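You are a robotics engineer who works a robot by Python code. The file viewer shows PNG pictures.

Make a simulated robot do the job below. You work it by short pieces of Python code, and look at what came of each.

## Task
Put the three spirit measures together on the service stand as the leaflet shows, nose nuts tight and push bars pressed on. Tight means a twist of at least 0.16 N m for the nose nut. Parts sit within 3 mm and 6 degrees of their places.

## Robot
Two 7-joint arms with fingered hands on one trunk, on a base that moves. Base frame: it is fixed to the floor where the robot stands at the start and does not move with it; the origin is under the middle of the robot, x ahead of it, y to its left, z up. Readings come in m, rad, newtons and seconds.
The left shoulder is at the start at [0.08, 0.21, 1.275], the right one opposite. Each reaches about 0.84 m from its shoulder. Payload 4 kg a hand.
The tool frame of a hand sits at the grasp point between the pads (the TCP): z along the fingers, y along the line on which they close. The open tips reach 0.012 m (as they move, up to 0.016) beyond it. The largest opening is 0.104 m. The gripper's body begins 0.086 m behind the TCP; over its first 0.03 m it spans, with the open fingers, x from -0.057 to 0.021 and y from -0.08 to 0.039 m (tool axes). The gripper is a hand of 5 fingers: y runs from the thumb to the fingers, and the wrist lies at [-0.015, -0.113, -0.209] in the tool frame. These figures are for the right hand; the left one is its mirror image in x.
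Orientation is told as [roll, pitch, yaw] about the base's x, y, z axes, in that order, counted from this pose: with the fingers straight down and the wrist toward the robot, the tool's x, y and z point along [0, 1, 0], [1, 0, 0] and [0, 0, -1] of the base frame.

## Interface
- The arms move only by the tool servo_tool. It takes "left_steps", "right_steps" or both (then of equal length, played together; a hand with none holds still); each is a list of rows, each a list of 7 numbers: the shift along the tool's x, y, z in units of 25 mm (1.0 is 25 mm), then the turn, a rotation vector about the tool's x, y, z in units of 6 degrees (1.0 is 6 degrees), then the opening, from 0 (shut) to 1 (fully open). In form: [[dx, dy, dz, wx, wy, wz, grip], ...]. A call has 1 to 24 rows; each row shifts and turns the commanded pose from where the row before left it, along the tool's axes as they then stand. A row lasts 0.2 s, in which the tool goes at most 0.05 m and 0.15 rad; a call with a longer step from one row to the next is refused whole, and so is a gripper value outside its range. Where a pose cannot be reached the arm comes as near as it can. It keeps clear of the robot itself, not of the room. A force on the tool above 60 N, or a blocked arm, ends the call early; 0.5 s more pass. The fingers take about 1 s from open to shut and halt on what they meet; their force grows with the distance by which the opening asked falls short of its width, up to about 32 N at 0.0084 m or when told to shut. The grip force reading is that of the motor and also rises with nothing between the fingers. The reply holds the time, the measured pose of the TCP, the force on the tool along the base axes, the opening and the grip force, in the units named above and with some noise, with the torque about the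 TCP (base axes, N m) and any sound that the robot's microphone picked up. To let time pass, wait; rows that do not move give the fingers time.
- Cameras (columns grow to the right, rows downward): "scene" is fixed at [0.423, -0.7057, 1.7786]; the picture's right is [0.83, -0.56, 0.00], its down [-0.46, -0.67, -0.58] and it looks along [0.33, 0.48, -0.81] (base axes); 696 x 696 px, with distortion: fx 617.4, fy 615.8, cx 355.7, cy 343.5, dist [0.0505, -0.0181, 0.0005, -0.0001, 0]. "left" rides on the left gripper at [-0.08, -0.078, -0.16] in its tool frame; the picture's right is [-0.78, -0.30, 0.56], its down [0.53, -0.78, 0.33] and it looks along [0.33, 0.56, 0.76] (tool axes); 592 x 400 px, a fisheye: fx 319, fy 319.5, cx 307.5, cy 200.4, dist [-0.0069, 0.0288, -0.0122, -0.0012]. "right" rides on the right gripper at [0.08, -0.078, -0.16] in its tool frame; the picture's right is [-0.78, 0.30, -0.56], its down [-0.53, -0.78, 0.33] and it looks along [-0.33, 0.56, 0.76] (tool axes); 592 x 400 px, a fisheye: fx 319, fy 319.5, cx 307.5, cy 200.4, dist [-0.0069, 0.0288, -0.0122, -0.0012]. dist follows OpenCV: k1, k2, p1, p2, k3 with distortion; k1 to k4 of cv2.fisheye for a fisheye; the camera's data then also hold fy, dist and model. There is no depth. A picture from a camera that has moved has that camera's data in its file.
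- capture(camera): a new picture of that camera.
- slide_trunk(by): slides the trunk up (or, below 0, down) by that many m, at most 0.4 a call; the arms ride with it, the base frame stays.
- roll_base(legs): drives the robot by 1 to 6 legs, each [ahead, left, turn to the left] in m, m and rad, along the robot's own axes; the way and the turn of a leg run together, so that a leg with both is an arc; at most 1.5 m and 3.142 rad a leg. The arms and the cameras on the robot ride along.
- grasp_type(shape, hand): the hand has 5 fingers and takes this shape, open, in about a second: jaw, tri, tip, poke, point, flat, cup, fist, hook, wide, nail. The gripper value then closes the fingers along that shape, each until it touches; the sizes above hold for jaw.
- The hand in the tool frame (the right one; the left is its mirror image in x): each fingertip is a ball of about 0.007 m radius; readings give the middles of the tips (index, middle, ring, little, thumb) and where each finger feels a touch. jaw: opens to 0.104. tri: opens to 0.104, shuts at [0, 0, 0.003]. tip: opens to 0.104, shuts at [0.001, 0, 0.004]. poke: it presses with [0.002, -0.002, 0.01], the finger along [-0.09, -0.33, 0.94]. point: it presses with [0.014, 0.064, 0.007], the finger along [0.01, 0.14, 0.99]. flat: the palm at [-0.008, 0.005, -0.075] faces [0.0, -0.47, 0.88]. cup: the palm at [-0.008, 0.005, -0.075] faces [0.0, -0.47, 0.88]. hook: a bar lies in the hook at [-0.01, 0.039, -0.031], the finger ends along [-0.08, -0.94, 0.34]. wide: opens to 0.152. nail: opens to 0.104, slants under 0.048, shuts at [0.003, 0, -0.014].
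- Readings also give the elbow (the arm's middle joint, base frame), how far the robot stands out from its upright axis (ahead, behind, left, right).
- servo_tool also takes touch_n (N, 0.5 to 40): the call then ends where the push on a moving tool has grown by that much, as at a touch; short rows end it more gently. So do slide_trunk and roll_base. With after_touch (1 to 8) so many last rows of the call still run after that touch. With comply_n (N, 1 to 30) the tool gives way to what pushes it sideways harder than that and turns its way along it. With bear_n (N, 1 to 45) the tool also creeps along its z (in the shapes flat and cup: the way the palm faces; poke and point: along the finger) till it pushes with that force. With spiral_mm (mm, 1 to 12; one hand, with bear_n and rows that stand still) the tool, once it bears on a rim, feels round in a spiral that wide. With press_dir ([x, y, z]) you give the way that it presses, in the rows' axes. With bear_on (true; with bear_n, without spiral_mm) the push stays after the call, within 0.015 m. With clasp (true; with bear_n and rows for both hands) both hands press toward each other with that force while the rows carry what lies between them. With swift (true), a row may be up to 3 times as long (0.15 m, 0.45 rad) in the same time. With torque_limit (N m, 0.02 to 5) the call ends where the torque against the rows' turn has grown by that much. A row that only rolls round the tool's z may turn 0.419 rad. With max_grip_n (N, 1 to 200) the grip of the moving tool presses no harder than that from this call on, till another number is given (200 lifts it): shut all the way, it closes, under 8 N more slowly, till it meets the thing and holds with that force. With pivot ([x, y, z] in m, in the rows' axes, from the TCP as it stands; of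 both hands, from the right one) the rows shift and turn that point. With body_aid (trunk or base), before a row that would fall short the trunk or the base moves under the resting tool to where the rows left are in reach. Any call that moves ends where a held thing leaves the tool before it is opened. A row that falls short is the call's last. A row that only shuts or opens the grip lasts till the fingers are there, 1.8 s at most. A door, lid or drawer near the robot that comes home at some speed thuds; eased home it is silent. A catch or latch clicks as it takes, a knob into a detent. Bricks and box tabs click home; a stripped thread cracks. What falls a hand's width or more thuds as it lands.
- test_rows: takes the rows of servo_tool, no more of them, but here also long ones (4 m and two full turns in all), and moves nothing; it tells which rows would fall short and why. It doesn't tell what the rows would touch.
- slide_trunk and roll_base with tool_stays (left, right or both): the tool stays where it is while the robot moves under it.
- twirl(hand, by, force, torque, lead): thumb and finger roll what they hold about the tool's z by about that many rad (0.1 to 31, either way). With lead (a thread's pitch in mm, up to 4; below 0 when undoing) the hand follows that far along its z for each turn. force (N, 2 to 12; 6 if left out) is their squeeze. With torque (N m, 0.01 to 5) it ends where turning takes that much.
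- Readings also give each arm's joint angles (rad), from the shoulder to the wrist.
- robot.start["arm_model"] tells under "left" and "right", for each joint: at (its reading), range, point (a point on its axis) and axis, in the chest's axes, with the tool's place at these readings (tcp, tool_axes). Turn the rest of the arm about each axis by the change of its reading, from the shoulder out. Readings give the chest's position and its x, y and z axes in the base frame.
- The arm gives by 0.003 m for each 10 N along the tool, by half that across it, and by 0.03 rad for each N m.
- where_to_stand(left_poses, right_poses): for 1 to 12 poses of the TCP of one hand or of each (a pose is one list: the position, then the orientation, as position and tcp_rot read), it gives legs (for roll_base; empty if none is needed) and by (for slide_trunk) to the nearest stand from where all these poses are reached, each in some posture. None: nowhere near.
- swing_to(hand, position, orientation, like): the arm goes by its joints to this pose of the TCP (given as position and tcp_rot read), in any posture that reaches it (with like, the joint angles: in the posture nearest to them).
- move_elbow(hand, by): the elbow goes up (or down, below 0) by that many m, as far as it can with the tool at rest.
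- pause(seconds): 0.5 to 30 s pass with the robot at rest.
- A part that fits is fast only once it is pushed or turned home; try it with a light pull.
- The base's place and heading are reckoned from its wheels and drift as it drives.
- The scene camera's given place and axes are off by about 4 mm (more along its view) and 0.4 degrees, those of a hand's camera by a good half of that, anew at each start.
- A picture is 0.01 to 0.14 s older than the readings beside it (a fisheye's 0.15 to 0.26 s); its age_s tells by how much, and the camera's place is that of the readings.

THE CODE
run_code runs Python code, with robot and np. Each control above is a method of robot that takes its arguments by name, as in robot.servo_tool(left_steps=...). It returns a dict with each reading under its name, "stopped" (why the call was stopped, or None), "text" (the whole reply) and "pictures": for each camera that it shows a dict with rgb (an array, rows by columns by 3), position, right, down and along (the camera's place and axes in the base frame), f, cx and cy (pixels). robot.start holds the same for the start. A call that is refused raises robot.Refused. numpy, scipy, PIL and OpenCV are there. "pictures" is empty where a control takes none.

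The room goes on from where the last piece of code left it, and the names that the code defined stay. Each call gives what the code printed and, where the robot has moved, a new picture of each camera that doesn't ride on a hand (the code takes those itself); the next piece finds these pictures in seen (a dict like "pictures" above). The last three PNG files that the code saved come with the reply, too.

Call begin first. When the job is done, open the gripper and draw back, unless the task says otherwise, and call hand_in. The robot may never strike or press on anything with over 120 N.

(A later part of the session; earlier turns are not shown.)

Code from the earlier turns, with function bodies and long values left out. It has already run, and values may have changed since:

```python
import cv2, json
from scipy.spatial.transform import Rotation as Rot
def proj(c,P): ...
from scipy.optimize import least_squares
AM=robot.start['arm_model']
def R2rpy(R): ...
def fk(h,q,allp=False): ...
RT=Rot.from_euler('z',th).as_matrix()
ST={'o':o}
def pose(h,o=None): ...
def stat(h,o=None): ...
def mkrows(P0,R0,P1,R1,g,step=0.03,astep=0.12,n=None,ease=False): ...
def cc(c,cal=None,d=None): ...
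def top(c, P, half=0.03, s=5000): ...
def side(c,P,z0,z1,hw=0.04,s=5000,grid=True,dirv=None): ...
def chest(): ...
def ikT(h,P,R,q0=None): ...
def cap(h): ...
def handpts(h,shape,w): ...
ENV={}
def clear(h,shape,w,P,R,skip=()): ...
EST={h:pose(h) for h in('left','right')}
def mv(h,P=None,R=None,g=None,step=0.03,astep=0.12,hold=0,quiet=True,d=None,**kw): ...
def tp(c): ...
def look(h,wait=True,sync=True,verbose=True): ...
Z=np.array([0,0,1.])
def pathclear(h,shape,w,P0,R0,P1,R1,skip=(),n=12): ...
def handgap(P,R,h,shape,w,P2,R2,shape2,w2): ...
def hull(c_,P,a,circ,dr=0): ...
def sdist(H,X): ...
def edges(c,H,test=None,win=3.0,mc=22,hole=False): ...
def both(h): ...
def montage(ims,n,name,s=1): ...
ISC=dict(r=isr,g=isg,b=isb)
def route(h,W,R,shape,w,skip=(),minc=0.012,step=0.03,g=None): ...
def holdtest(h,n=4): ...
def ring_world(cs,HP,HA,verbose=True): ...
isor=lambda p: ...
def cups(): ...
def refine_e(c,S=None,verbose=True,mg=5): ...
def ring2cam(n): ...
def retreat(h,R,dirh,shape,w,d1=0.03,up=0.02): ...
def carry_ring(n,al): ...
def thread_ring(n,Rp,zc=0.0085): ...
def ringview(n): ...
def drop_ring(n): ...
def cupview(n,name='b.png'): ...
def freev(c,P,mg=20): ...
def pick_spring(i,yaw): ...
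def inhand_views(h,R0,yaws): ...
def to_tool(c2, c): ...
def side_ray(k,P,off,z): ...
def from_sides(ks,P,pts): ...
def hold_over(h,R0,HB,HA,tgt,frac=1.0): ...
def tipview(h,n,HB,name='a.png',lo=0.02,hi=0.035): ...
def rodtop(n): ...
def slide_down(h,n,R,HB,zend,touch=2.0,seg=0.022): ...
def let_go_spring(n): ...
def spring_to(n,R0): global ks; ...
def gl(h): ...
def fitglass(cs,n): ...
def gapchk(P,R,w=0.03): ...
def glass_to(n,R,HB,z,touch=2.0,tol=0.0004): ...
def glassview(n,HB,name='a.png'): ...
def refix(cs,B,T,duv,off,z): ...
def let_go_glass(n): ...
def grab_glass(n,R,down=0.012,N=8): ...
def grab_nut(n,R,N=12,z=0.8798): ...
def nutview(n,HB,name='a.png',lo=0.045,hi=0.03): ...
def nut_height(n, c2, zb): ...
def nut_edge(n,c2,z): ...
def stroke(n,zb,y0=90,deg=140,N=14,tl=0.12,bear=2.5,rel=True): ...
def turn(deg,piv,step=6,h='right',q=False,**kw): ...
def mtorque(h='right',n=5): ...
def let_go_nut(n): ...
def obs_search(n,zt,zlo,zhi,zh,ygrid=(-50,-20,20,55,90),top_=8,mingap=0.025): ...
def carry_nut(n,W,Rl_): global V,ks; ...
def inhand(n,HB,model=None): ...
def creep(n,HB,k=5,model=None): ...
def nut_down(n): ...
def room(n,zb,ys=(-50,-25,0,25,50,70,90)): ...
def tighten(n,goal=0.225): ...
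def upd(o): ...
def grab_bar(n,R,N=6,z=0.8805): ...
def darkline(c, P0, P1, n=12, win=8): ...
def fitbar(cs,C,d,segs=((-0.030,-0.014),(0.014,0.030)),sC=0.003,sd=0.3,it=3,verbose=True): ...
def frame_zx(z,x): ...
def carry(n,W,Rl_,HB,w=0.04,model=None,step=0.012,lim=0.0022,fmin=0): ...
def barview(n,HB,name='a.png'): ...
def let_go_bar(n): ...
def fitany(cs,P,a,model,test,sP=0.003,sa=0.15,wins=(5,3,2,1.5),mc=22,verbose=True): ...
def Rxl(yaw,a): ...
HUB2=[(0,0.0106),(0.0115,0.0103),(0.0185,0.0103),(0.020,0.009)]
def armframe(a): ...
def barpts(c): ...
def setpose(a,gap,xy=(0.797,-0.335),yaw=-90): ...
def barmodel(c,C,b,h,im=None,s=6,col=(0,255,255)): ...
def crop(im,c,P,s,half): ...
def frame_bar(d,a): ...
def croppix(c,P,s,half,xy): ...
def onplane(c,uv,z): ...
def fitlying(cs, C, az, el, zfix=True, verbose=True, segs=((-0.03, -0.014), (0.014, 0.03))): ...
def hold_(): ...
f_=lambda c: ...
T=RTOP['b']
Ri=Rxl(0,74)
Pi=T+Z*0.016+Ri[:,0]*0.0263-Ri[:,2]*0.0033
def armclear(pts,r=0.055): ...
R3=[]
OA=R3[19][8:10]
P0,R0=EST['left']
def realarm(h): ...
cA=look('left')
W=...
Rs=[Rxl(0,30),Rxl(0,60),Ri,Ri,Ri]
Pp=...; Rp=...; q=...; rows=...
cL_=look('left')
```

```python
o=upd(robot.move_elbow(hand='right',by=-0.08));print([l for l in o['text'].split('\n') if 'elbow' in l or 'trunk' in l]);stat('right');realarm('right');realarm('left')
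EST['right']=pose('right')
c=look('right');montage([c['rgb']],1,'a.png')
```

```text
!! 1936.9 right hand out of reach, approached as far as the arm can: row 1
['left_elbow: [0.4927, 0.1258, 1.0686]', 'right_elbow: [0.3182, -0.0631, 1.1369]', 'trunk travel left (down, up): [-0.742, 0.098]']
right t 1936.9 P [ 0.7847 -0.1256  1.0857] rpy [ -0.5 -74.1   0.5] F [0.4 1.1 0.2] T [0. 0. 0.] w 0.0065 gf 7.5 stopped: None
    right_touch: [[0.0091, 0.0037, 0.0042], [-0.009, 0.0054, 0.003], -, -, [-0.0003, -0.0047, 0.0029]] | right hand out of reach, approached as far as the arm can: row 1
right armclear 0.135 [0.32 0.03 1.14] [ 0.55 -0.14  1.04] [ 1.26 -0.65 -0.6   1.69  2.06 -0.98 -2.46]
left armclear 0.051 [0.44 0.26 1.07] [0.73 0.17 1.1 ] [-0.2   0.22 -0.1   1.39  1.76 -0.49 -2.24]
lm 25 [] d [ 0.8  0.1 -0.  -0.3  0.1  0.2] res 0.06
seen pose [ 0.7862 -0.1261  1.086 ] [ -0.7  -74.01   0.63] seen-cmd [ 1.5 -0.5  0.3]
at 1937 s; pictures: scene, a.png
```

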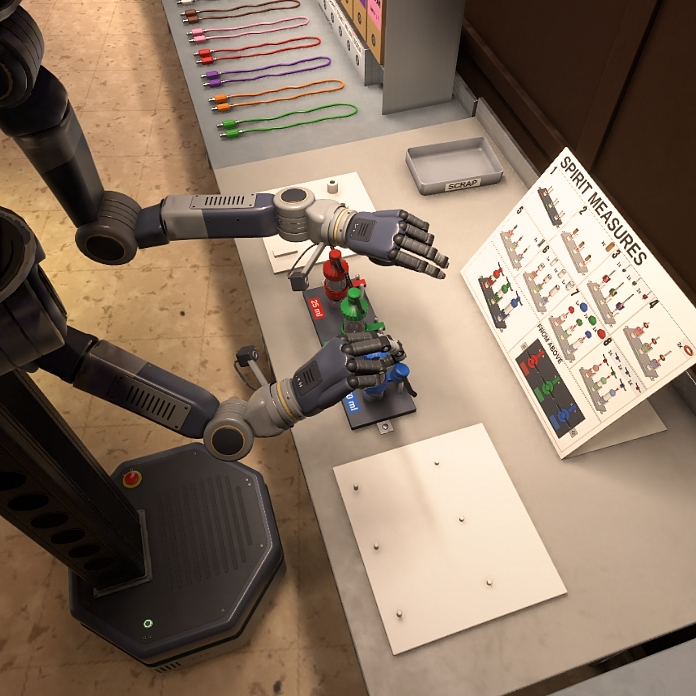

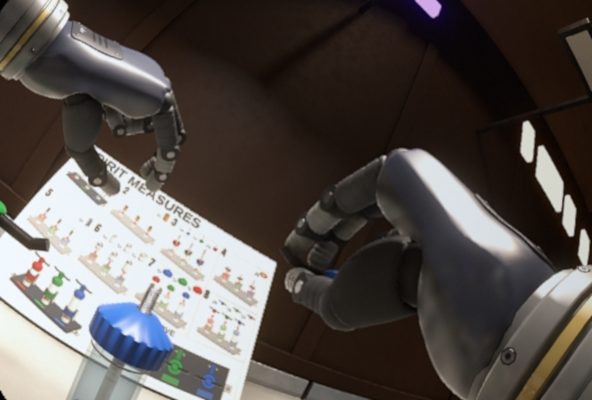

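```python
cR1=c
Pp,Rp=EST['right'];rows=[]
for p_ in [np.r_[Pi[:2],1.088],Pi,Pi-Z*0.015,Pi-Z*0.015-np.array([0.04,0,0])]:
    rows+=mkrows(Pp,Rp,p_,Ri,0,0.02,0.3);Pp,Rp=p_,Ri
print(robot.test_rows(right_steps=rows)['text'])
# null-space scan
q0=np.array(ST['o']['right_joint angles']);cp,cR=chest();lo,hi=np.array(AM['right']['range']).T
for Pt_ in (EST['right'][0],Pi):
  q=q0.copy()
  for q1 in np.arange(1.3,-0.6,-0.25):
    def f(x):
        p_,r_=fk('right',np.r_[q1,x]);return np.r_[cp+cR@p_-Pt_,0.3*Rot.from_matrix(cR@r_@Ri.T).as_rotvec()]
    s=least_squares(f,q[1:]);q=np.r_[q1,s.x];pts=[cp+cR@x for x in fk('right',q,True)[2]];print(np.round(q,2),round(np.linalg.norm(s.fun),4),np.round(pts[3],3))
  print()
```

```text
every row is in reach
right fingertips at the last pose, as now bent (base frame): [[0.714, -0.228, 1.043], [0.709, -0.246, 1.044], [0.637, -0.242, 1.05], [0.628, -0.252, 1.051], [0.704, -0.235, 1.025]]
[ 1.3  -0.66 -0.61  1.69  2.03 -0.99 -2.44] 0.0 [0.33  0.031 1.139]
[ 1.05 -0.56 -0.56  1.69  2.26 -0.85 -2.56] 0.0 [ 0.298 -0.009  1.121]
[ 0.8  -0.49 -0.47  1.69  2.49 -0.75 -2.71] 0.0 [ 0.278 -0.049  1.11 ]
[ 0.55 -0.44 -0.36  1.69  2.72 -0.69 -2.87] 0.0 [ 0.266 -0.085  1.103]
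[ 0.3  -0.41 -0.23  1.69  2.94 -0.65 -3.03] 0.0 [ 0.261 -0.119  1.099]
[ 0.05 -0.39 -0.08  1.69  3.16 -0.64 -3.19] 0.0 [ 0.26  -0.15   1.097]
[-0.2  -0.39  0.06  1.69  3.37 -0.66 -3.35] 0.0 [ 0.262 -0.18   1.097]
[-0.45 -0.41  0.21  1.69  3.57 -0.69 -3.5 ] 0.0 [ 0.268 -0.211  1.099]

[ 1.3  -0.78 -0.7   1.49  2.14 -1.06 -2.8 ] 0.0 [0.322 0.056 1.165]
[ 1.05 -0.64 -0.75  1.49  2.48 -0.9  -2.98] 0.0 [0.287 0.003 1.134]
[ 0.8  -0.51 -0.74  1.49  2.82 -0.81 -3.19] 0.0 [ 0.273 -0.05   1.112]
[ 0.55 -0.41 -0.68  1.49  3.12 -0.79 -3.39] 0.0 [ 0.272 -0.095  1.098]
[ 0.3  -0.35 -0.57  1.49  3.36 -0.8  -3.55] 0.0 [ 0.278 -0.131  1.09 ]
[ 0.05 -0.3  -0.43  1.49  3.54 -0.83 -3.67] 0.0 [ 0.286 -0.158  1.085]
[-0.2  -0.28 -0.28  1.49  3.68 -0.86 -3.76] 0.0 [ 0.296 -0.18   1.083]
[-0.45 -0.26 -0.11  1.49  3.8  -0.9  -3.84] 0.0 [ 0.306 -0.199  1.082]
at 1937 s; pictures: scene
```

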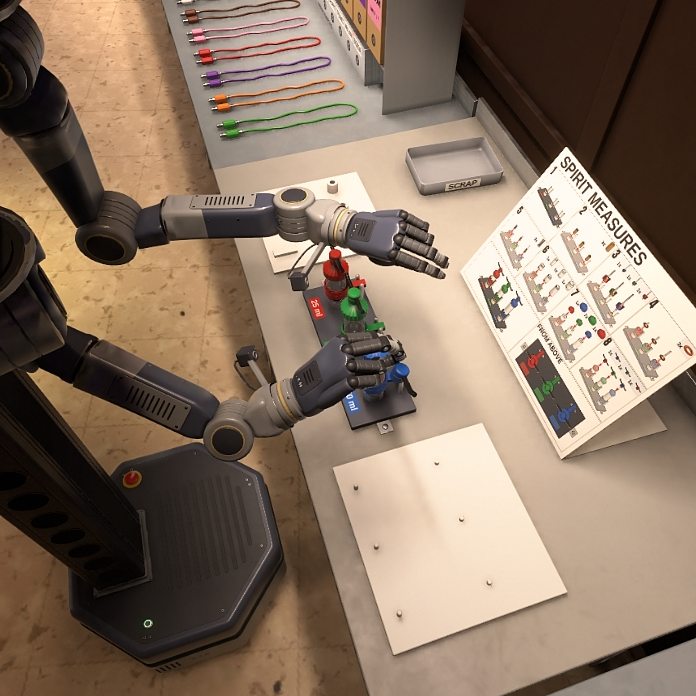

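```python
Ps=np.array([0.75,-0.29,1.0]);Rs_=Rxl(-10,55)
qa,e,mg,pa=ikT('right',Ps,Rs_,q0);print(np.round(qa,2),e,mg)
for seed in ([0.5,0.0,-0.1,1.6,0.0,0.5,0.0],[0.2,0.0,0.3,1.6,-0.5,0.5,0.3]):
    qb,e,mg,pb=ikT('right',Ps,Rs_,np.array(seed));print(np.round(qb,2),e,mg,np.round(pb[3],2))
for t in np.linspace(0,1,9):
    q=qa+(qb-qa)*t;p_,r_=fk('right',q);P_=cp+cR@p_;R_=cR@r_;print(np.round(P_,3),round(np.degrees(np.linalg.norm(Rot.from_matrix(R_@Rs_.T).as_rotvec())),1),clear('right','tri',0.006,P_,R_)[:2])
```

```text
[ 1.04 -0.39 -0.18  1.66  1.9  -0.75 -2.06] 1.0518497431078343e-05 0.7595934036201903
[ 0.44 -0.39  0.16  1.66 -0.89  0.55  0.9 ] 1.2368731818815614e-06 0.7612564234725047 [ 0.28 -0.1   1.1 ]
[ 0.44 -0.39  0.16  1.66 -0.89  0.55  0.9 ] 1.241390382827036e-06 0.7612715012182716 [ 0.28 -0.1   1.1 ]
[ 0.75 -0.29  1.  ] 0.0 (np.float64(0.1045), 'pegs')
[ 0.733 -0.293  0.939] 16.2 (np.float64(0.0482), 'pegs')
[ 0.708 -0.316  0.9  ] 28.2 (np.float64(0.0094), 'pegs')
[ 0.687 -0.349  0.888] 35.4 (np.float64(0.0073), 'table')
[ 0.678 -0.38   0.902] 37.5 (np.float64(0.0206), 'table')
[ 0.686 -0.396  0.934] 34.5 (np.float64(0.0454), 'pegs')
[ 0.708 -0.387  0.97 ] 26.8 (np.float64(0.0763), 'pegs')
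[ 0.733 -0.349  0.996] 15.0 (np.float64(0.1038), 'pegs')
[ 0.75 -0.29  1.  ] 0.0 (np.float64(0.1045), 'pegs')
at 1937 s; pictures: none, as the robot has not moved
```

```python
Ps=np.array([0.76,-0.27,1.06]);out=[]
qa_={}
for ya in (0,-15,-30):
  for aa in (35,50,65):
    qa,e,mg,_=ikT('right',Ps,Rxl(ya,aa),q0)
    if e<1e-3:qa_[(ya,aa)]=qa
print({k:np.round(v,2).tolist() for k,v in qa_.items()})
def ikq1(P_,R_,q1,seed):
    def f(x):
        p_,r_=fk('right',np.r_[q1,x]);return np.r_[cp+cR@p_-P_,0.3*Rot.from_matrix(cR@r_@R_.T).as_rotvec()]
    s=least_squares(f,seed[1:]);return np.r_[q1,s.x],np.linalg.norm(s.fun)
for key in ((0,50),(-15,50),(-15,35)):
  qa,_=ikq1(Ps,Rxl(*key),1.2,qa_[key])
  for yb in (0,-15,-30):
    for ab in (55,74):
      for q1 in (-0.5,-0.1):
        qb,e=ikq1(Ps,Rxl(yb,ab),q1,np.array([q1,-0.3,0.3,1.6,0.5,0.6,-0.5]))
        if e>1e-3:continue
        PP=[];cl=9
        for t in np.linspace(0,1,11):
            p_,r_=fk('right',qa+(qb-qa)*t);PP.append(cp+cR@p_);cl=min(cl,clear('right','tri',0.006,PP[-1],cR@r_)[0])
        PP=np.array(PP);out.append((np.linalg.norm(PP-Ps,axis=1).max().round(3),(PP[:,2].min()-Ps[2]).round(3),float(cl),key,yb,ab,np.round(qa,2).tolist(),np.round(qb,2).tolist()))
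out.sort(key=lambda x:x[0])
for o_ in out[:10]:print(o_)
```

```text
{(0, 35): [0.24, -0.25, 0.38, 2.02, 0.93, -0.79, -0.86], (0, 50): [0.64, -0.32, 0.09, 1.89, 1.52, -0.73, -1.52], (0, 65): [0.99, -0.33, -0.13, 1.68, 1.96, -0.95, -2.0], (-15, 35): [0.38, -0.33, 0.04, 2.09, 0.32, -0.53, -0.32], (-15, 50): [0.6, -0.45, -0.08, 1.96, 1.54, -0.26, -1.59], (-15, 65): [1.23, -0.51, -0.39, 1.75, 2.07, -0.76, -2.29], (-30, 35): [0.2, -0.32, -0.07, 2.09, -0.65, -0.63, 0.66], (-30, 50): [1.26, -0.65, -0.62, 1.95, 1.81, -0.19, -2.2], (-30, 65): [1.51, -0.72, -0.6, 1.74, 2.2, -0.71, -2.66]}
(np.float64(0.028), np.float64(-0.023), 0.1324, (0, 50), -30, 55, [1.2, -0.34, -0.31, 1.89, 1.41, -0.91, -1.54], [-0.1, -0.44, 0.09, 1.89, 1.34, 0.55, -1.28])
(np.float64(0.029), np.float64(-0.02), 0.1106, (-15, 35), -30, 74, [1.2, -0.42, -0.55, 2.09, 0.55, -0.66, -0.81], [-0.1, -0.38, 0.09, 1.59, 0.68, 0.89, -0.64])
(np.float64(0.031), np.float64(-0.028), 0.1324, (0, 50), -30, 55, [1.2, -0.34, -0.31, 1.89, 1.41, -0.91, -1.54], [-0.5, -0.48, 0.32, 1.89, 1.51, 0.73, -1.32])
(np.float64(0.032), np.float64(-0.031), 0.1324, (-15, 50), -30, 55, [1.2, -0.52, -0.43, 1.96, 1.41, -0.55, -1.66], [-0.1, -0.44, 0.09, 1.89, 1.34, 0.55, -1.28])
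(np.float64(0.032), np.float64(-0.03), 0.1448, (-15, 35), -15, 55, [1.2, -0.42, -0.55, 2.09, 0.55, -0.66, -0.81], [-0.1, -0.5, 0.32, 1.9, 0.44, 0.19, -0.29])
(np.float64(0.036), np.float64(-0.022), 0.1106, (-15, 35), -30, 74, [1.2, -0.42, -0.55, 2.09, 0.55, -0.66, -0.81], [-0.5, -0.41, 0.31, 1.59, 0.91, 1.0, -0.78])
(np.float64(0.04), np.float64(-0.0), 0.1324, (-15, 35), -30, 55, [1.2, -0.42, -0.55, 2.09, 0.55, -0.66, -0.81], [-0.1, -0.44, 0.09, 1.89, 1.34, 0.55, -1.28])
(np.float64(0.043), np.float64(-0.039), 0.1324, (-15, 50), -30, 55, [1.2, -0.52, -0.43, 1.96, 1.41, -0.55, -1.66], [-0.5, -0.48, 0.32, 1.89, 1.51, 0.73, -1.32])
(np.float64(0.047), np.float64(-0.0), 0.1324, (-15, 35), -30, 55, [1.2, -0.42, -0.55, 2.09, 0.55, -0.66, -0.81], [-0.5, -0.48, 0.32, 1.89, 1.51, 0.73, -1.32])
(np.float64(0.049), np.float64(-0.026), 0.1407, (-15, 35), -15, 55, [1.2, -0.42, -0.55, 2.09, 0.55, -0.66, -0.81], [-0.5, -0.59, 0.5, 1.9, 1.17, 0.36, -0.87])
at 1937 s; pictures: none, as the robot has not moved
```

```python
route('right',[np.array([0.77,-0.22,1.07]),Ps],[Rxl(-5,62),Rxl(-15,35)],'tri',0.006,step=0.012,minc=0.02);hold_();realarm('right')
qa=np.array(ST['o']['right_joint angles']);cp,cR=chest();out=[]
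for yb in (-10,-20,-30):
    for ab in (62,74):
      for q1 in (-0.4,-0.1,0.2):
        qb,e=ikq1(Ps,Rxl(yb,ab),q1,np.array([q1,-0.3,0.3,1.6,0.5,0.6,-0.5]))
        if e>1e-3:continue
        PP=[];cl=9
        for t in np.linspace(0,1,11):
            p_,r_=fk('right',qa+(qb-qa)*t);PP.append(cp+cR@p_);cl=min(cl,clear('right','tri',0.006,PP[-1],cR@r_)[0])
        PP=np.array(PP);out.append((float(np.linalg.norm(PP-Ps,axis=1).max().round(3)),float((PP[:,2].min()-Ps[2]).round(3)),float(cl),yb,ab,np.round(qb,2).tolist()))
out.sort(key=lambda x:x[0])
for o_ in out[:8]:print(o_)
```

```text
route [(0.067, 'bodyb'), (0.1413, 'nutOnb')]
1941.9 0.0061 7.6 [[8.8, 3.1, 3.6], [-9.8, 4.4, 3.6], [0.2, -5.9, 3.0]] [ 0.   0.3 -0.4]
right armclear 0.259 [ 0.34 -0.02  1.1 ] [ 0.55 -0.23  1.17] [ 1.27 -0.44 -0.58  2.1   0.59 -0.69 -0.87]
(0.017, -0.006, 0.1231, -30, 62, [0.2, -0.44, -0.09, 1.79, 0.81, 0.55, -0.83])
(0.024, -0.003, 0.1231, -30, 62, [-0.1, -0.44, 0.09, 1.79, 1.02, 0.65, -0.97])
(0.029, -0.028, 0.1464, -20, 62, [-0.1, -0.48, 0.23, 1.8, 0.62, 0.45, -0.5])
(0.03, -0.025, 0.1106, -30, 74, [-0.1, -0.38, 0.09, 1.59, 0.68, 0.89, -0.64])
(0.032, -0.003, 0.1231, -30, 62, [-0.4, -0.46, 0.25, 1.79, 1.2, 0.77, -1.06])
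(0.033, -0.029, 0.1424, -20, 62, [0.2, -0.46, 0.07, 1.8, 0.23, 0.39, -0.2])
(0.033, -0.026, 0.1106, -30, 74, [-0.4, -0.4, 0.26, 1.59, 0.86, 0.97, -0.75])
(0.033, -0.025, 0.1093, -30, 74, [0.2, -0.38, -0.08, 1.59, 0.49, 0.82, -0.52])
at 1942 s; pictures: scene
```

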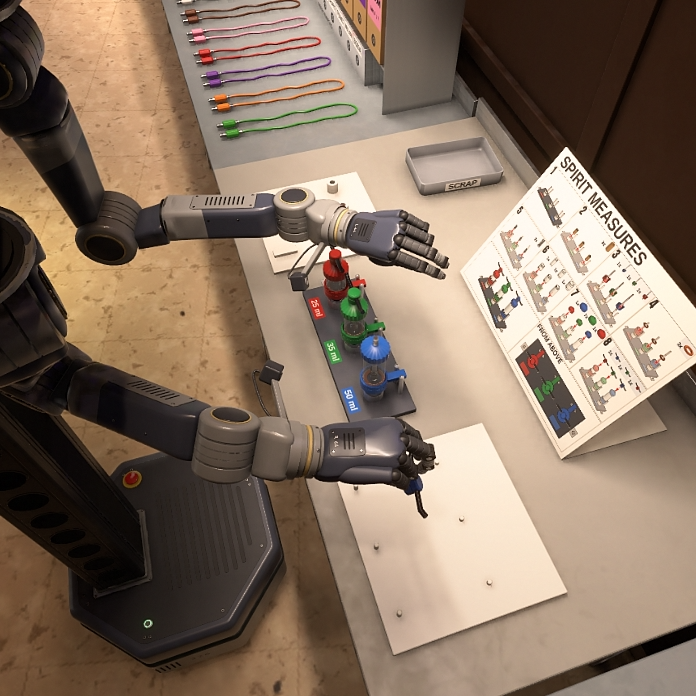

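```python
Rb=Rxl(-30,74)
o=upd(robot.swing_to(hand='right',position=[float(v) for v in RT@Ps],orientation=[float(v) for v in R2rpy(RT@Rb)],like=[-0.1,-0.38,0.09,1.59,0.68,0.89,-0.64]))
EST['right']=pose('right');stat('right');hold_();realarm('right');realarm('left');print(pose('left')[0])
```

```text
Traceback (most recent call last):
  File "code239", line 2, in <module>
    o=upd(robot.swing_to(hand='right',position=[float(v) for v in RT@Ps],orientation=[float(v) for v in R2rpy(RT@Rb)],like=[-0.1,-0.38,0.09,1.59,0.68,0.89,-0.64]))
          ~~~~~~~~~~~~~~^^^^^^^^^^^^^^^^^^^^^^^^^^^^^^^^^^^^^^^^^^^^^^^^^^^^^^^^^^^^^^^^^^^^^^^^^^^^^^^^^^^^^^^^^^^^^^^^^^^^^^^^^^^^^^^^^^^^^^^^^^^^^^^^^^^^^^^^^^
Refused: it found no way there; nothing moved
at 1942 s; pictures: scene
```

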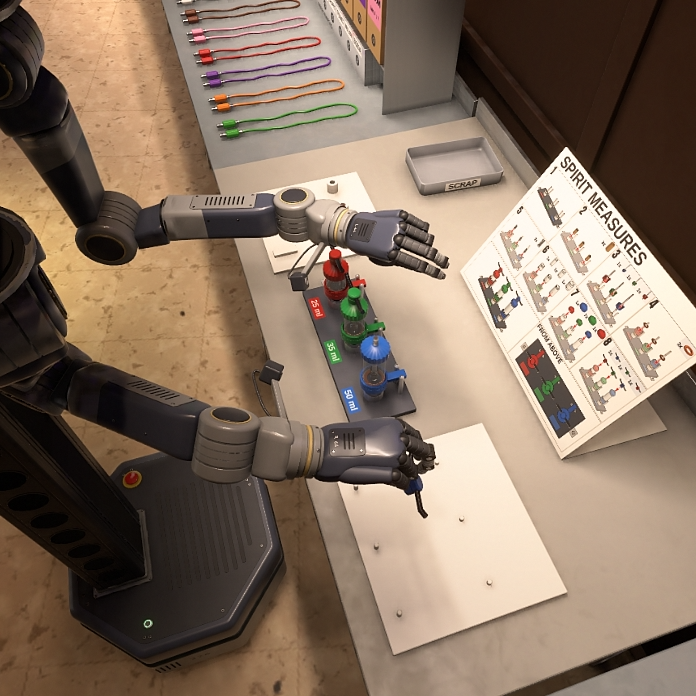

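```python
Pp,Rp=EST['right'];rows=[]
def rotd(ax,d):return Rot.from_rotvec(np.array(ax,float)*np.radians(d)).as_matrix()
seq=[(np.array([0.78,-0.19,1.08]),Ri),(np.r_[Pi[:2],1.088],Ri),(Pi,Ri),(Pi,Ri@rotd([0,0,1],12)),(Pi,Ri@rotd([0,0,1],-8)),(Pi,Rxl(10,74)),(Pi,Rxl(-10,74)),(Pi,Rxl(0,84)),(Pi,Rxl(0,64)),(Pi-Z*0.015,Ri)]
for p_,r_ in seq:
    rows+=mkrows(Pp,Rp,p_,r_,0,0.06,0.35);Pp,Rp=p_,r_
print(len(rows),robot.test_rows(right_steps=rows)['text'])
print([l for l in ST['o']['text'].split('\n') if 'stands out' in l or 'chest' in l or 'trunk' in l])
```

```text
14 every row is in reach
right fingertips at the last pose, as now bent (base frame): [[0.752, -0.239, 1.043], [0.748, -0.256, 1.045], [0.676, -0.253, 1.05], [0.667, -0.262, 1.051], [0.744, -0.246, 1.025]]
['trunk travel left (down, up): [-0.742, 0.098]', 'stands out: [0.606, 0.27, 0.286, 0.377]', 'chest position: [0.3199, -0.0356, 1.3661]', 'chest axes: [[0.9608, -0.2772, -0.0017], [0.2772, 0.9608, 0.0002], [0.0016, -0.0007, 1.0]]']
at 1942 s; pictures: scene
```

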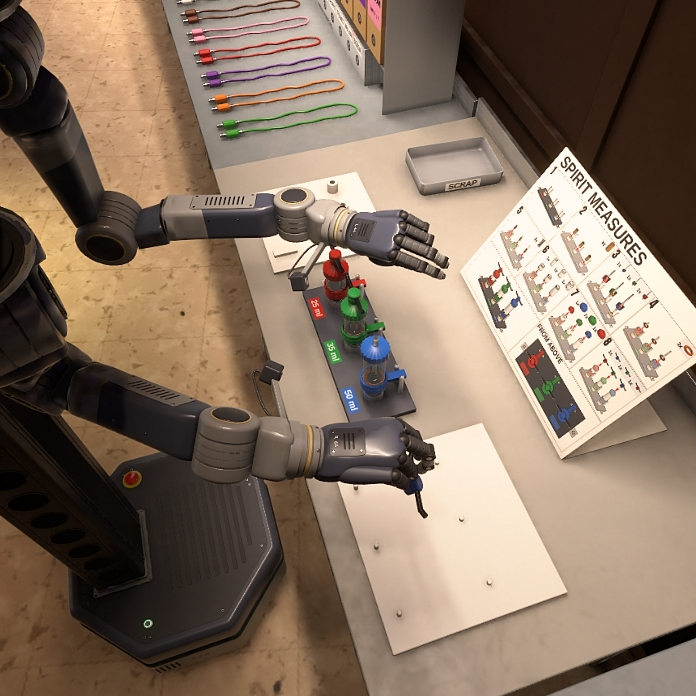

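```python
EST['right']=pose('right')
for p_,r_ in [(np.array([0.77,-0.22,1.07]),Rxl(-5,62)),(np.array([0.784,-0.13,1.085]),Ri)]:
    route('right',[p_],[r_],'tri',0.006,step=0.012,minc=0.02);hold_();c=look('right',verbose=False)
realarm('right')
Ph=np.r_[Pi[:2],1.085];print(gapchk(Ph,Ri,0.01),gapchk(Pi,Ri,0.01))
route('right',[Ph],Ri,'tri',0.006,step=0.008,minc=0.02);hold_();realarm('right')
cs=both('right');print([c['nlm'] for c in cs],EST['right'][0])
montage([cs[0]['rgb'],cs[1]['rgb']],2,'a.png')
```

```text
route [(0.1413, 'nutOnb')]
1944.4 0.006 7.8 [[8.1, 3.9, 4.0], [-8.9, 4.4, 3.4], [-0.3, -4.9, 2.4]] [-0.1 -0.  -0.2]
route [(0.0701, 'nutOnb')]
1948.3 0.0061 7.6 [[8.3, 2.7, 4.1], [-9.0, 3.7, 3.5], [-0.2, -5.8, 2.4]] [0.6 0.8 0.4]
right armclear 0.137 [0.32 0.03 1.14] [ 0.55 -0.14  1.04] [ 1.26 -0.65 -0.58  1.7   2.06 -0.98 -2.45]
0.043 0.06
route [(0.0286, 'bodyb')]
1952.6 0.0054 7.6 [[8.1, 3.1, 4.2], [-8.4, 4.8, 4.4], [-0.1, -4.4, 2.9]] [-0.5 -0.5  0.5]
right armclear 0.137 [0.31 0.07 1.18] [ 0.55 -0.05  1.04] [ 1.29 -0.86 -0.7   1.63  2.06 -1.02 -2.73]
[16, 23] [ 0.7844 -0.0319  1.0846]
at 1953 s; pictures: scene, a.png
```

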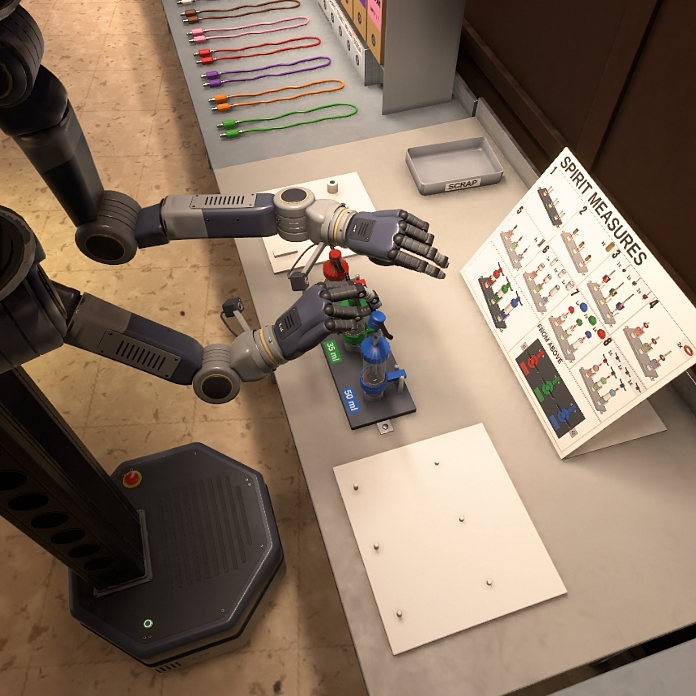

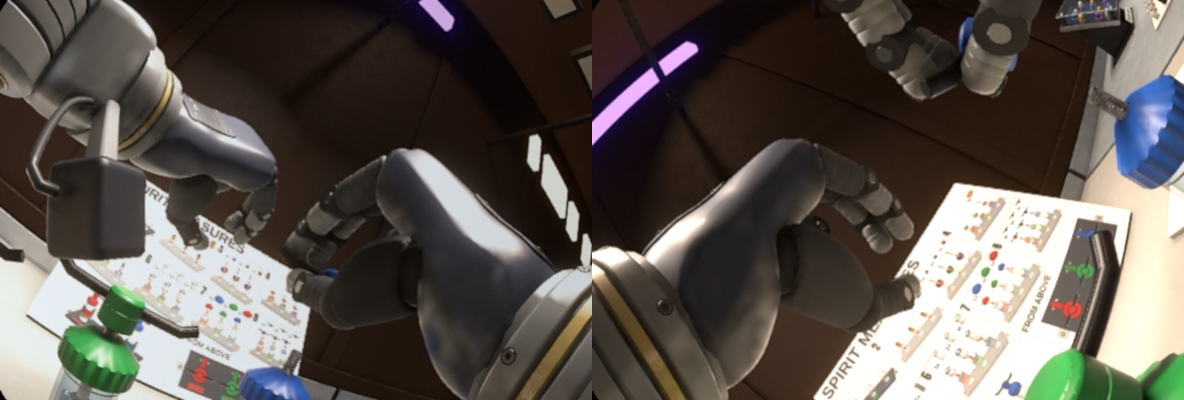

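```python
def leftpath(W,Rs,ming=0.02,go=True,step=0.012):
    Pp,Rp=EST['left'];q=None;gm=9
    for p_,r_ in zip(W,Rs):
        rv=Rot.from_matrix(Rp.T@r_).as_rotvec();g_=min(handgap(Pp+(p_-Pp)*t,Rp@Rot.from_rotvec(rv*t).as_matrix(),'left','tri',0.02,*EST['right'],'tri',0.02) for t in np.linspace(0,1,9))
        q,e,mg,pts=ikT('left',p_,r_,q);print(np.round(p_,3),'gap',round(g_,3),'ik',round(e,4),round(mg,2),round(armclear(pts),3));gm=min(gm,g_);Pp,Rp=p_,r_
    if go:
        assert gm>ming
        route('left',W,Rs,'tri',0.02,minc=0.02,step=step);realarm('left')
def slerp(Ra,Rb,t):return Ra@Rot.from_rotvec(Rot.from_matrix(Ra.T@Rb).as_rotvec()*t).as_matrix()
OBv=R3[2][8:10]
Wm=[OA[0]+np.array([0.015,0.01,0.02]),(OA[0]+OBv[0])/2+np.array([0.025,0.0,0.03]),OBv[0]];Rm_=[OA[1],slerp(OA[1],OBv[1],0.5),OBv[1]]
leftpath(Wm,Rm_,go=False)
Pp,Rp=EST['left'];rows=[]
for p_,r_ in zip(Wm,Rm_):rows+=mkrows(Pp,Rp,p_,r_,0.2,0.05,0.2);Pp,Rp=p_,r_
print(robot.test_rows(left_steps=rows)['text'])
```

```text
[0.915 0.011 1.099] gap 0.04 ik 0.0 0.85 0.056
[ 0.916 -0.049  1.12 ] gap 0.057 ik 0.0 0.61 0.071
[ 0.883 -0.099  1.1  ] gap 0.033 ik 0.0001 0.17 0.114
every row is in reach
left fingertips at the last pose, as now bent (base frame): [[0.802, -0.342, 1.096], [0.809, -0.348, 1.111], [0.835, -0.296, 1.141], [0.84, -0.294, 1.153], [0.839, -0.338, 1.092]]
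at 1953 s; pictures: scene
```

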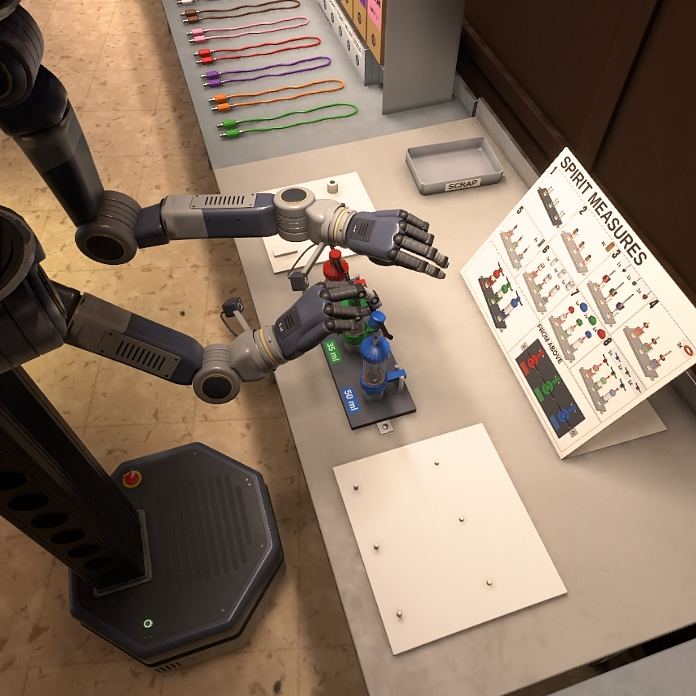

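```python
csA=cs
leftpath(Wm,Rm_)
cs=both('right');print([c['nlm'] for c in cs],EST['right'][0],EST['left'][0],tp(cs[1])[0])
montage([cs[1]['rgb'],side(cs[1],T,T[2]-0.02,T[2]+0.075,0.055,6500)],2,'a.png')
```

```text
[0.915 0.011 1.099] gap 0.04 ik 0.0 0.85 0.056
[ 0.916 -0.049  1.12 ] gap 0.057 ik 0.0 0.61 0.071
[ 0.883 -0.099  1.1  ] gap 0.033 ik 0.0001 0.17 0.114
route [(0.0488, 'barOng'), (0.0259, 'barOng'), (0.0292, 'barOng')]
left armclear 0.114 [0.64 0.22 1.2 ] [0.92 0.13 1.16] [-0.21  1.06 -0.26  0.32  1.68 -1.55 -2.8 ]
[17, 0] [ 0.7845 -0.032   1.0846] [ 0.8833 -0.0994  1.1001] [ 0.883  -0.1019  1.0988]
at 1958 s; pictures: scene, a.png
```

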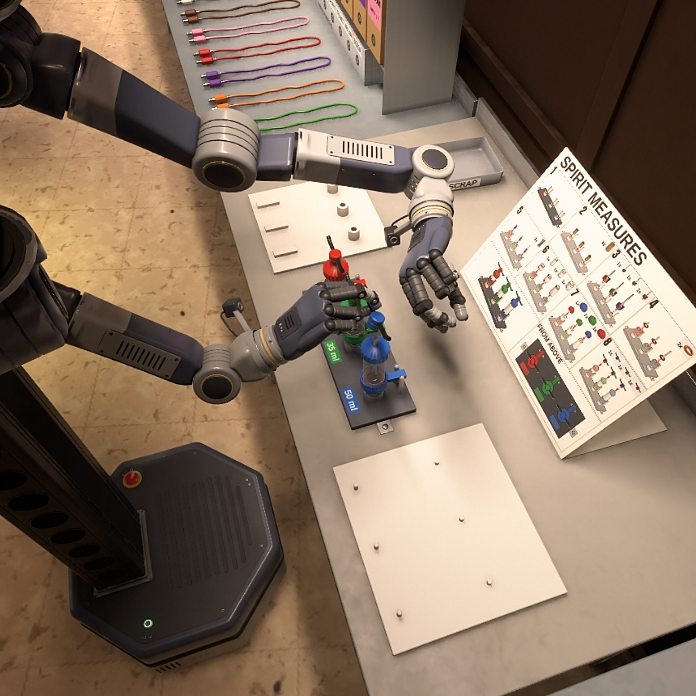

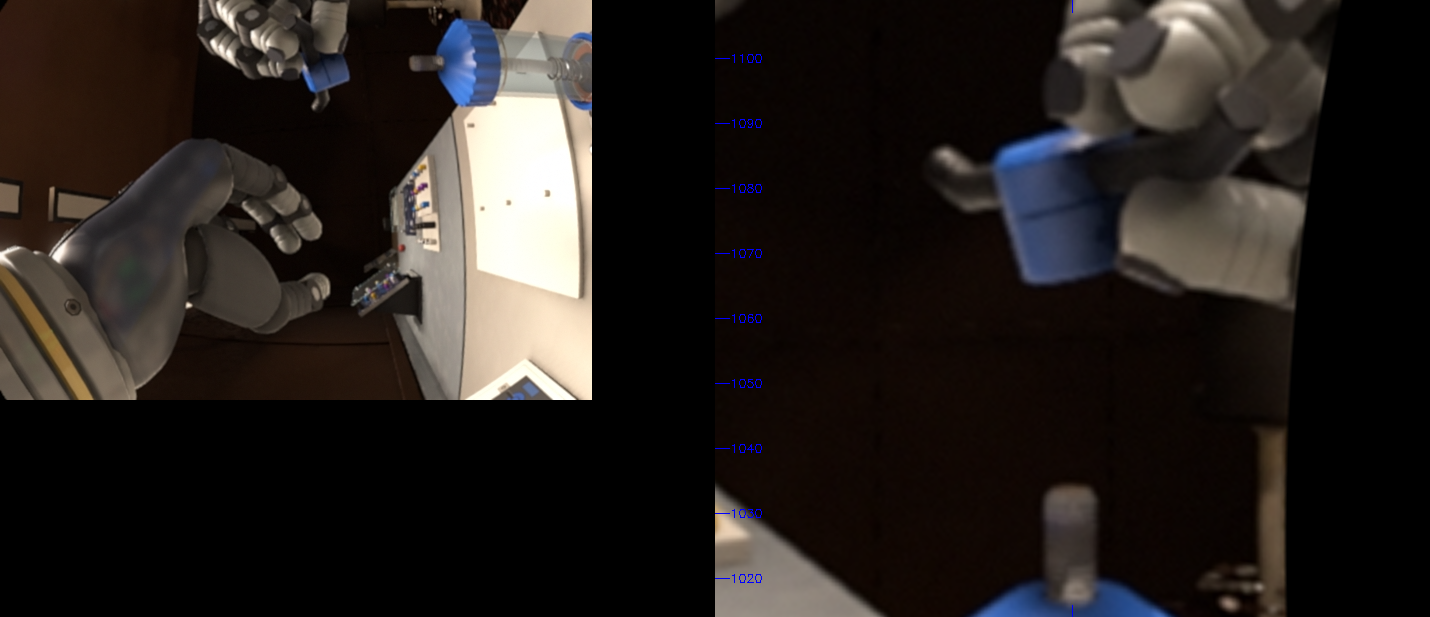

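```python
VB=[cs]
Pp,Rp=EST['right'];Ph=Pp.copy();rows=[]
seq=[(Ph-Z*0.008,Rxl(15,72)),(Ph-Z*0.008,Rxl(32,68))]
for p_,r_ in seq:
    print(round(gapchk(p_,r_,0.01),3),clear('right','tri',0.006,p_,r_)[:2]);rows+=mkrows(Pp,Rp,p_,r_,0,0.06,0.15);Pp,Rp=p_,r_
    E=p_+r_@np.array([-0.068,0.008,0.003]);a=handpts('left','tri',0.02);Pl,Rl=EST['left'];print('bar end gap',(np.linalg.norm(a[:,:3]@Rl.T+Pl-E,axis=1)-a[:,3]).min().round(3))
tx=robot.test_rows(right_steps=rows)['text'];print(tx)
if tx.startswith('every row'):
    for p_,r_ in seq:
        mv('right',p_,r_,step=0.005,astep=0.05);hold_();VB.append(both('right'));print([c['nlm'] for c in VB[-1]])
    realarm('right')
montage([side(v[1],T,T[2]+0.015,T[2]+0.075,0.05,6000) for v in VB],3,'a.png')
```

```text
0.038 (np.float64(0.0272), 'bodyb')
bar end gap 0.038
0.034 (np.float64(0.0248), 'bodyb')
bar end gap 0.027
every row is in reach
right fingertips at the last pose, as now bent (base frame): [[0.749, -0.236, 1.085], [0.753, -0.253, 1.085], [0.693, -0.288, 1.098], [0.69, -0.301, 1.1], [0.744, -0.247, 1.067]]
1960.8 0.0068 7.1 [[7.3, 4.9, 4.0], [-9.6, 5.0, 2.8], [-0.4, -6.8, 3.2]] [-0.3  0.2  0.7]
[19, 0]
1963.7 0.0068 7.6 [[9.3, 4.0, 4.4], [-9.4, 3.8, 3.1], [0.1, -6.3, 3.4]] [ 0.4 -0.1 -0.1]
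[16, 0]
right armclear 0.136 [ 0.32 -0.04  1.1 ] [ 0.59 -0.17  1.05] [ 1.1  -0.42 -0.65  1.68  1.74 -1.1  -1.98]
at 1964 s; pictures: scene, a.png
```

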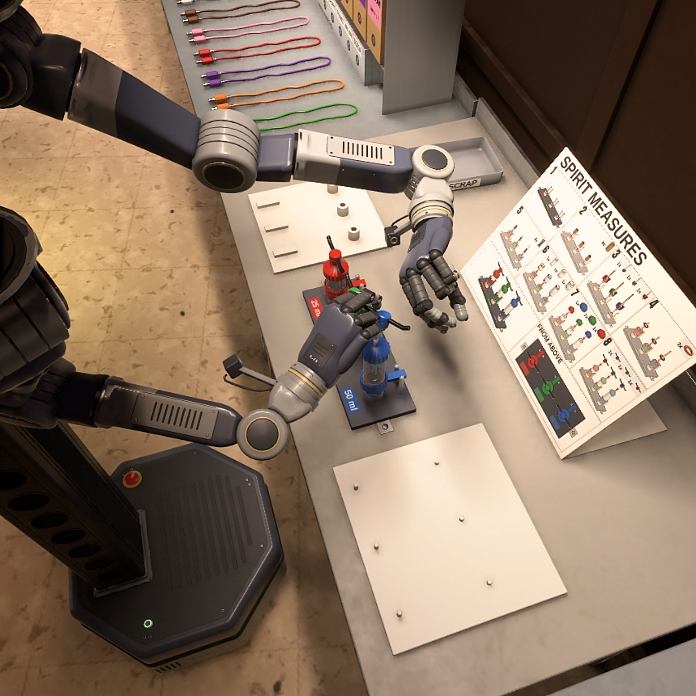

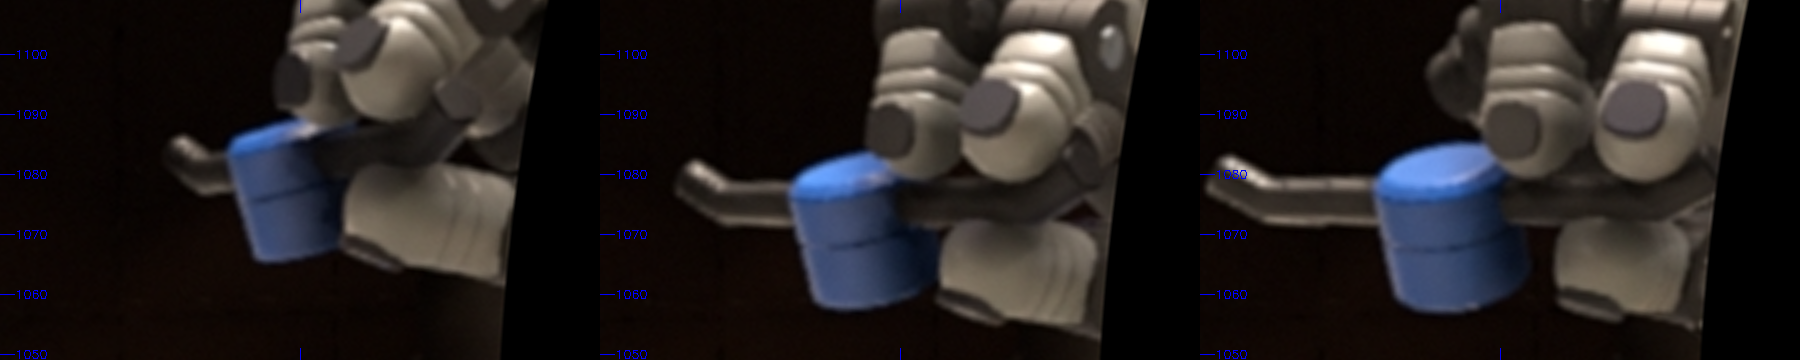

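```python
def barpose(x,Pt,Rt):
    # x: centre (tool), rotvec from nominal frame [b=+x tool, h=+y tool]
    M=Rt@Rot.from_rotvec(x[3:6]).as_matrix();return Pt+Rt@x[:3],M[:,0],M[:,1]
BP={'fe':(-0.042,0.0055),'fb':(-0.0325,0),'nb':(0.0325,0),'ne':(0.042,0.0055)}
def fithand(V,pts,x0,sx=(.003,.002,.002,.4,.15,.15),soff=0.002,wins=(5,3,2,1.5),off0=np.zeros(3)):
    # V: list of (right pic, observer pic); pts: list of (view, name, pixel); off: shift of the scene as the observer sees it
    x=np.r_[x0,off0];x00=x.copy();ks=[cc(v[1]) for v in V];TP=[tp(v[0]) for v in V]
    def un(x,i):C,b,h=barpose(x,*TP[i]);return C+x[6:],b,h
    def hl(x,i):C,b,h=un(x,i);return hull(ks[i],C-h*0.0143,h,HUB2)
    for win in wins:
        X=[edges(v[1],hl(x,i),ISC['b'],win,22) for i,v in enumerate(V)]
        def f(x):
            r=[sdist(hl(x,i),X[i])/0.5 for i in range(len(V)) if len(X[i])]
            for i,nm,uv in pts:
                C,b,h=un(x,i);r.append((proj(ks[i],C+b*BP[nm][0]+h*BP[nm][1])-uv)/0.4)
            return np.concatenate(r+[(x-x00)/np.r_[sx,[soff]*3]])
        x=least_squares(f,x,loss='cauchy',f_scale=1.5,x_scale=[1e-3]*3+[.02]*3+[1e-3]*3).x
    print('C',(x[:3]*1000).round(1),'rot',np.degrees(x[3:6]).round(1),'off',(x[6:]*1000).round(1),[len(k) for k in X],np.median(abs(f(x))).round(2))
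    ims=[]
    for i,v in enumerate(V):
        C,b,h=un(x,i);im=barmodel(v[1],C,b,h,s=6)
        for u in X[i]:cv2.circle(im,tuple(int(t) for t in np.round((u+.5)*6-.5)),2,(255,255,0),-1)
        u,w=proj(ks[i],C);u=int(np.clip(u,45,547));w=int(np.clip(w,75,325));ims.append(im[(w-75)*6:(w+75)*6,(u-45)*6:(u+45)*6])
    return x,ims
def sp(i,x,y):return side_ray(VB[i][1],T,(x-300)/6000,T[2]+0.075-y/6000)[1]
PTS=[(0,'fb',sp(0,205,176)),(0,'fe',sp(0,178,150)),(1,'fb',sp(1,128,202)),(1,'fe',sp(1,86,176)),(2,'fb',sp(2,66,200)),(2,'fe',sp(2,18,172)),(2,'nb',sp(2,455,207)),(1,'nb',sp(1,420,208))]
xH,ims=fithand(VB,PTS,np.r_[-0.0263,0.002,0.0033,0,0,-0.08])
montage(ims,3,'a.png')
```

```text
C [-27.8   0.2   6.8] rot [ 5.3  3.  -4.1] off [-3.7 -0.8 -0.1] [45, 63, 60] 0.75
at 1964 s; pictures: a.png
```

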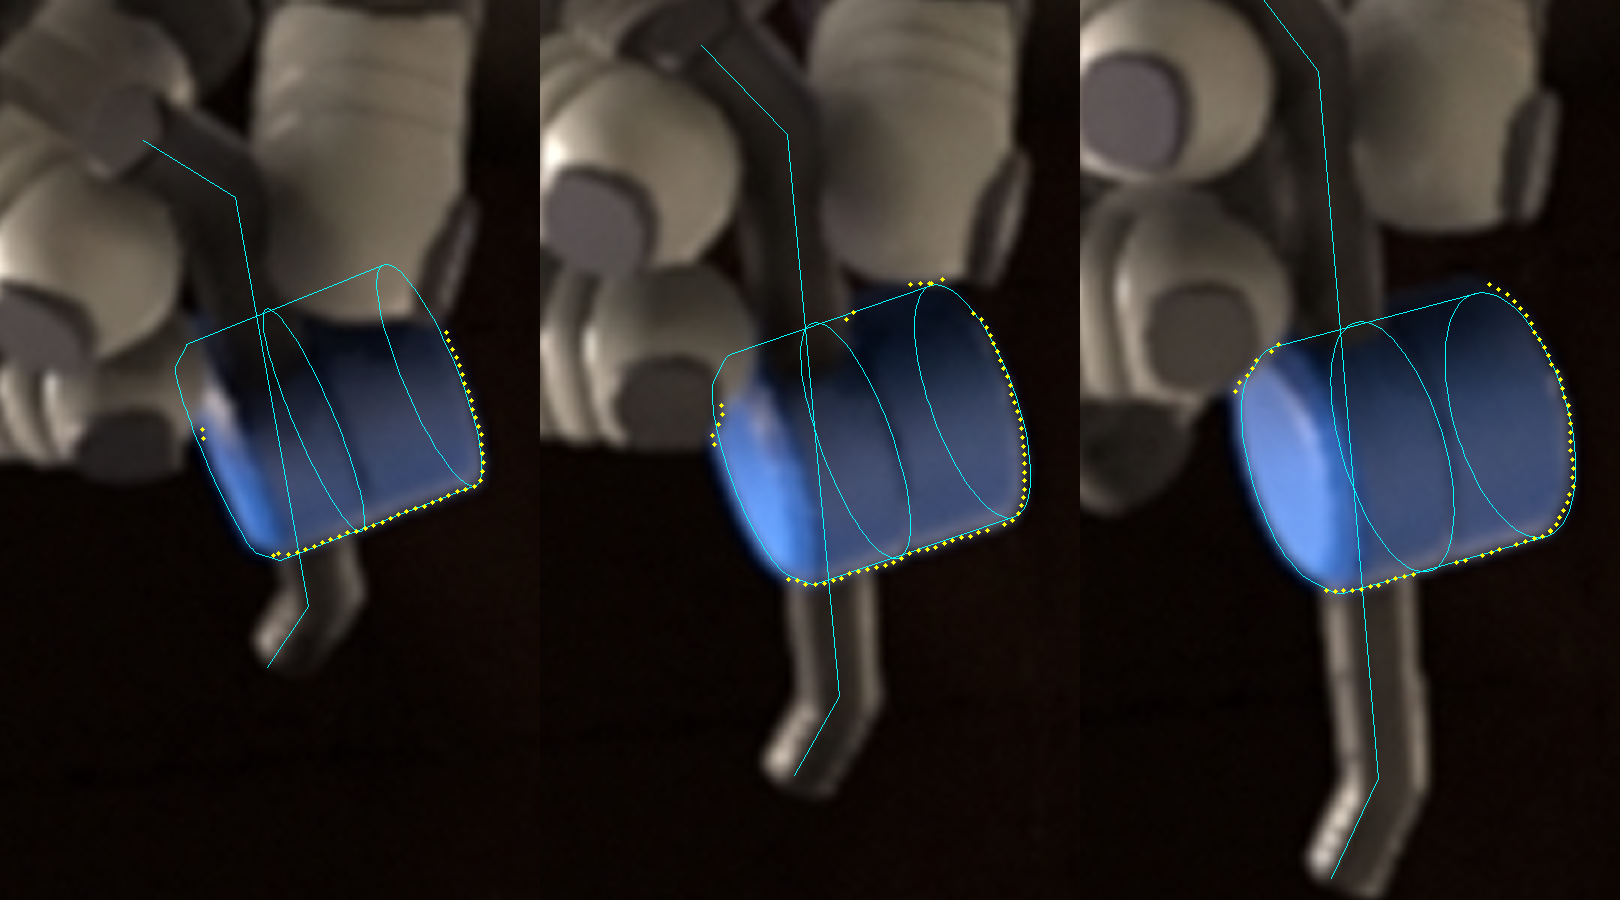

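```python
print(ENV['table'])
def want(x,tilt=0,az=90):
    b=np.array([np.cos(np.radians(az)),np.sin(np.radians(az)),0]);Mw=np.array([b,Z,np.cross(b,Z)]).T
    return Mw@rotd([1,0,0],tilt)@Rot.from_rotvec(x[3:6]).as_matrix().T
def foot(x):return x[:3]-Rot.from_rotvec(x[3:6]).as_matrix()[:,1]*0.0143
for tl in (0,4,8):
    R=want(xH,tl);P=T-Z*0.0105-R@foot(xH)
    q,e,mg,pts=ikT('right',P,R);print(tl,np.round(P,3),'toolz',np.round(R[:,2],2),round(e,4),round(mg,2),np.round(q,2),'elbow',np.round(pts[3],3),'wrist',np.round(pts[5],3),clear('right','tri',0.006,P,R))
cS=cap('scene')
im=top(cS,np.array([0.66,-0.05,0.863]),0.15,2000).copy()
for d in (0.62,0.64,0.66):
    y=int(300-(d-0.66)*2000);cv2.line(im,(0,y),(40,y),(255,0,0),1);cv2.line(im,(560,y),(600,y),(255,0,0),1);cv2.putText(im,str(d),(42,y+4),0,0.4,(255,0,0),1)
montage([im,cv2.resize(cS['rgb'][340:520,170:380],None,fx=3.3,fy=3.3,interpolation=cv2.INTER_CUBIC)],2,'a.png')
```

```text
[('b', array([1. , 0. , 0.8]), array([0.36 , 0.65 , 0.067]))]
0 [ 0.782 -0.029  1.039] toolz [ 0.99 -0.06  0.09] 0.0 0.01 [ 1.61 -0.61 -0.89  0.96  2.33 -1.61 -3.  ] elbow [0.386 0.027 1.127] wrist [ 0.584 -0.025  0.906] (np.float64(0.0048), 'nutOnb', array([-0.   , -0.023, -0.015]))
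4 [ 0.783 -0.029  1.039] toolz [ 1.   -0.06  0.02] 0.0 0.04 [ 1.55 -0.66 -0.82  1.06  2.29 -1.52 -2.96] elbow [0.377 0.039 1.137] wrist [ 0.576 -0.025  0.921] (np.float64(0.0057), 'nutOnb', array([-0.   , -0.023, -0.015]))
8 [ 0.784 -0.029  1.04 ] toolz [ 1.   -0.06 -0.05] 0.0 0.07 [ 1.51 -0.71 -0.77  1.15  2.25 -1.43 -2.94] elbow [0.368 0.049 1.147] wrist [ 0.569 -0.025  0.936] (np.float64(0.0066), 'nutOnb', array([-0.   , -0.023, -0.015]))
at 1964 s; pictures: a.png
```

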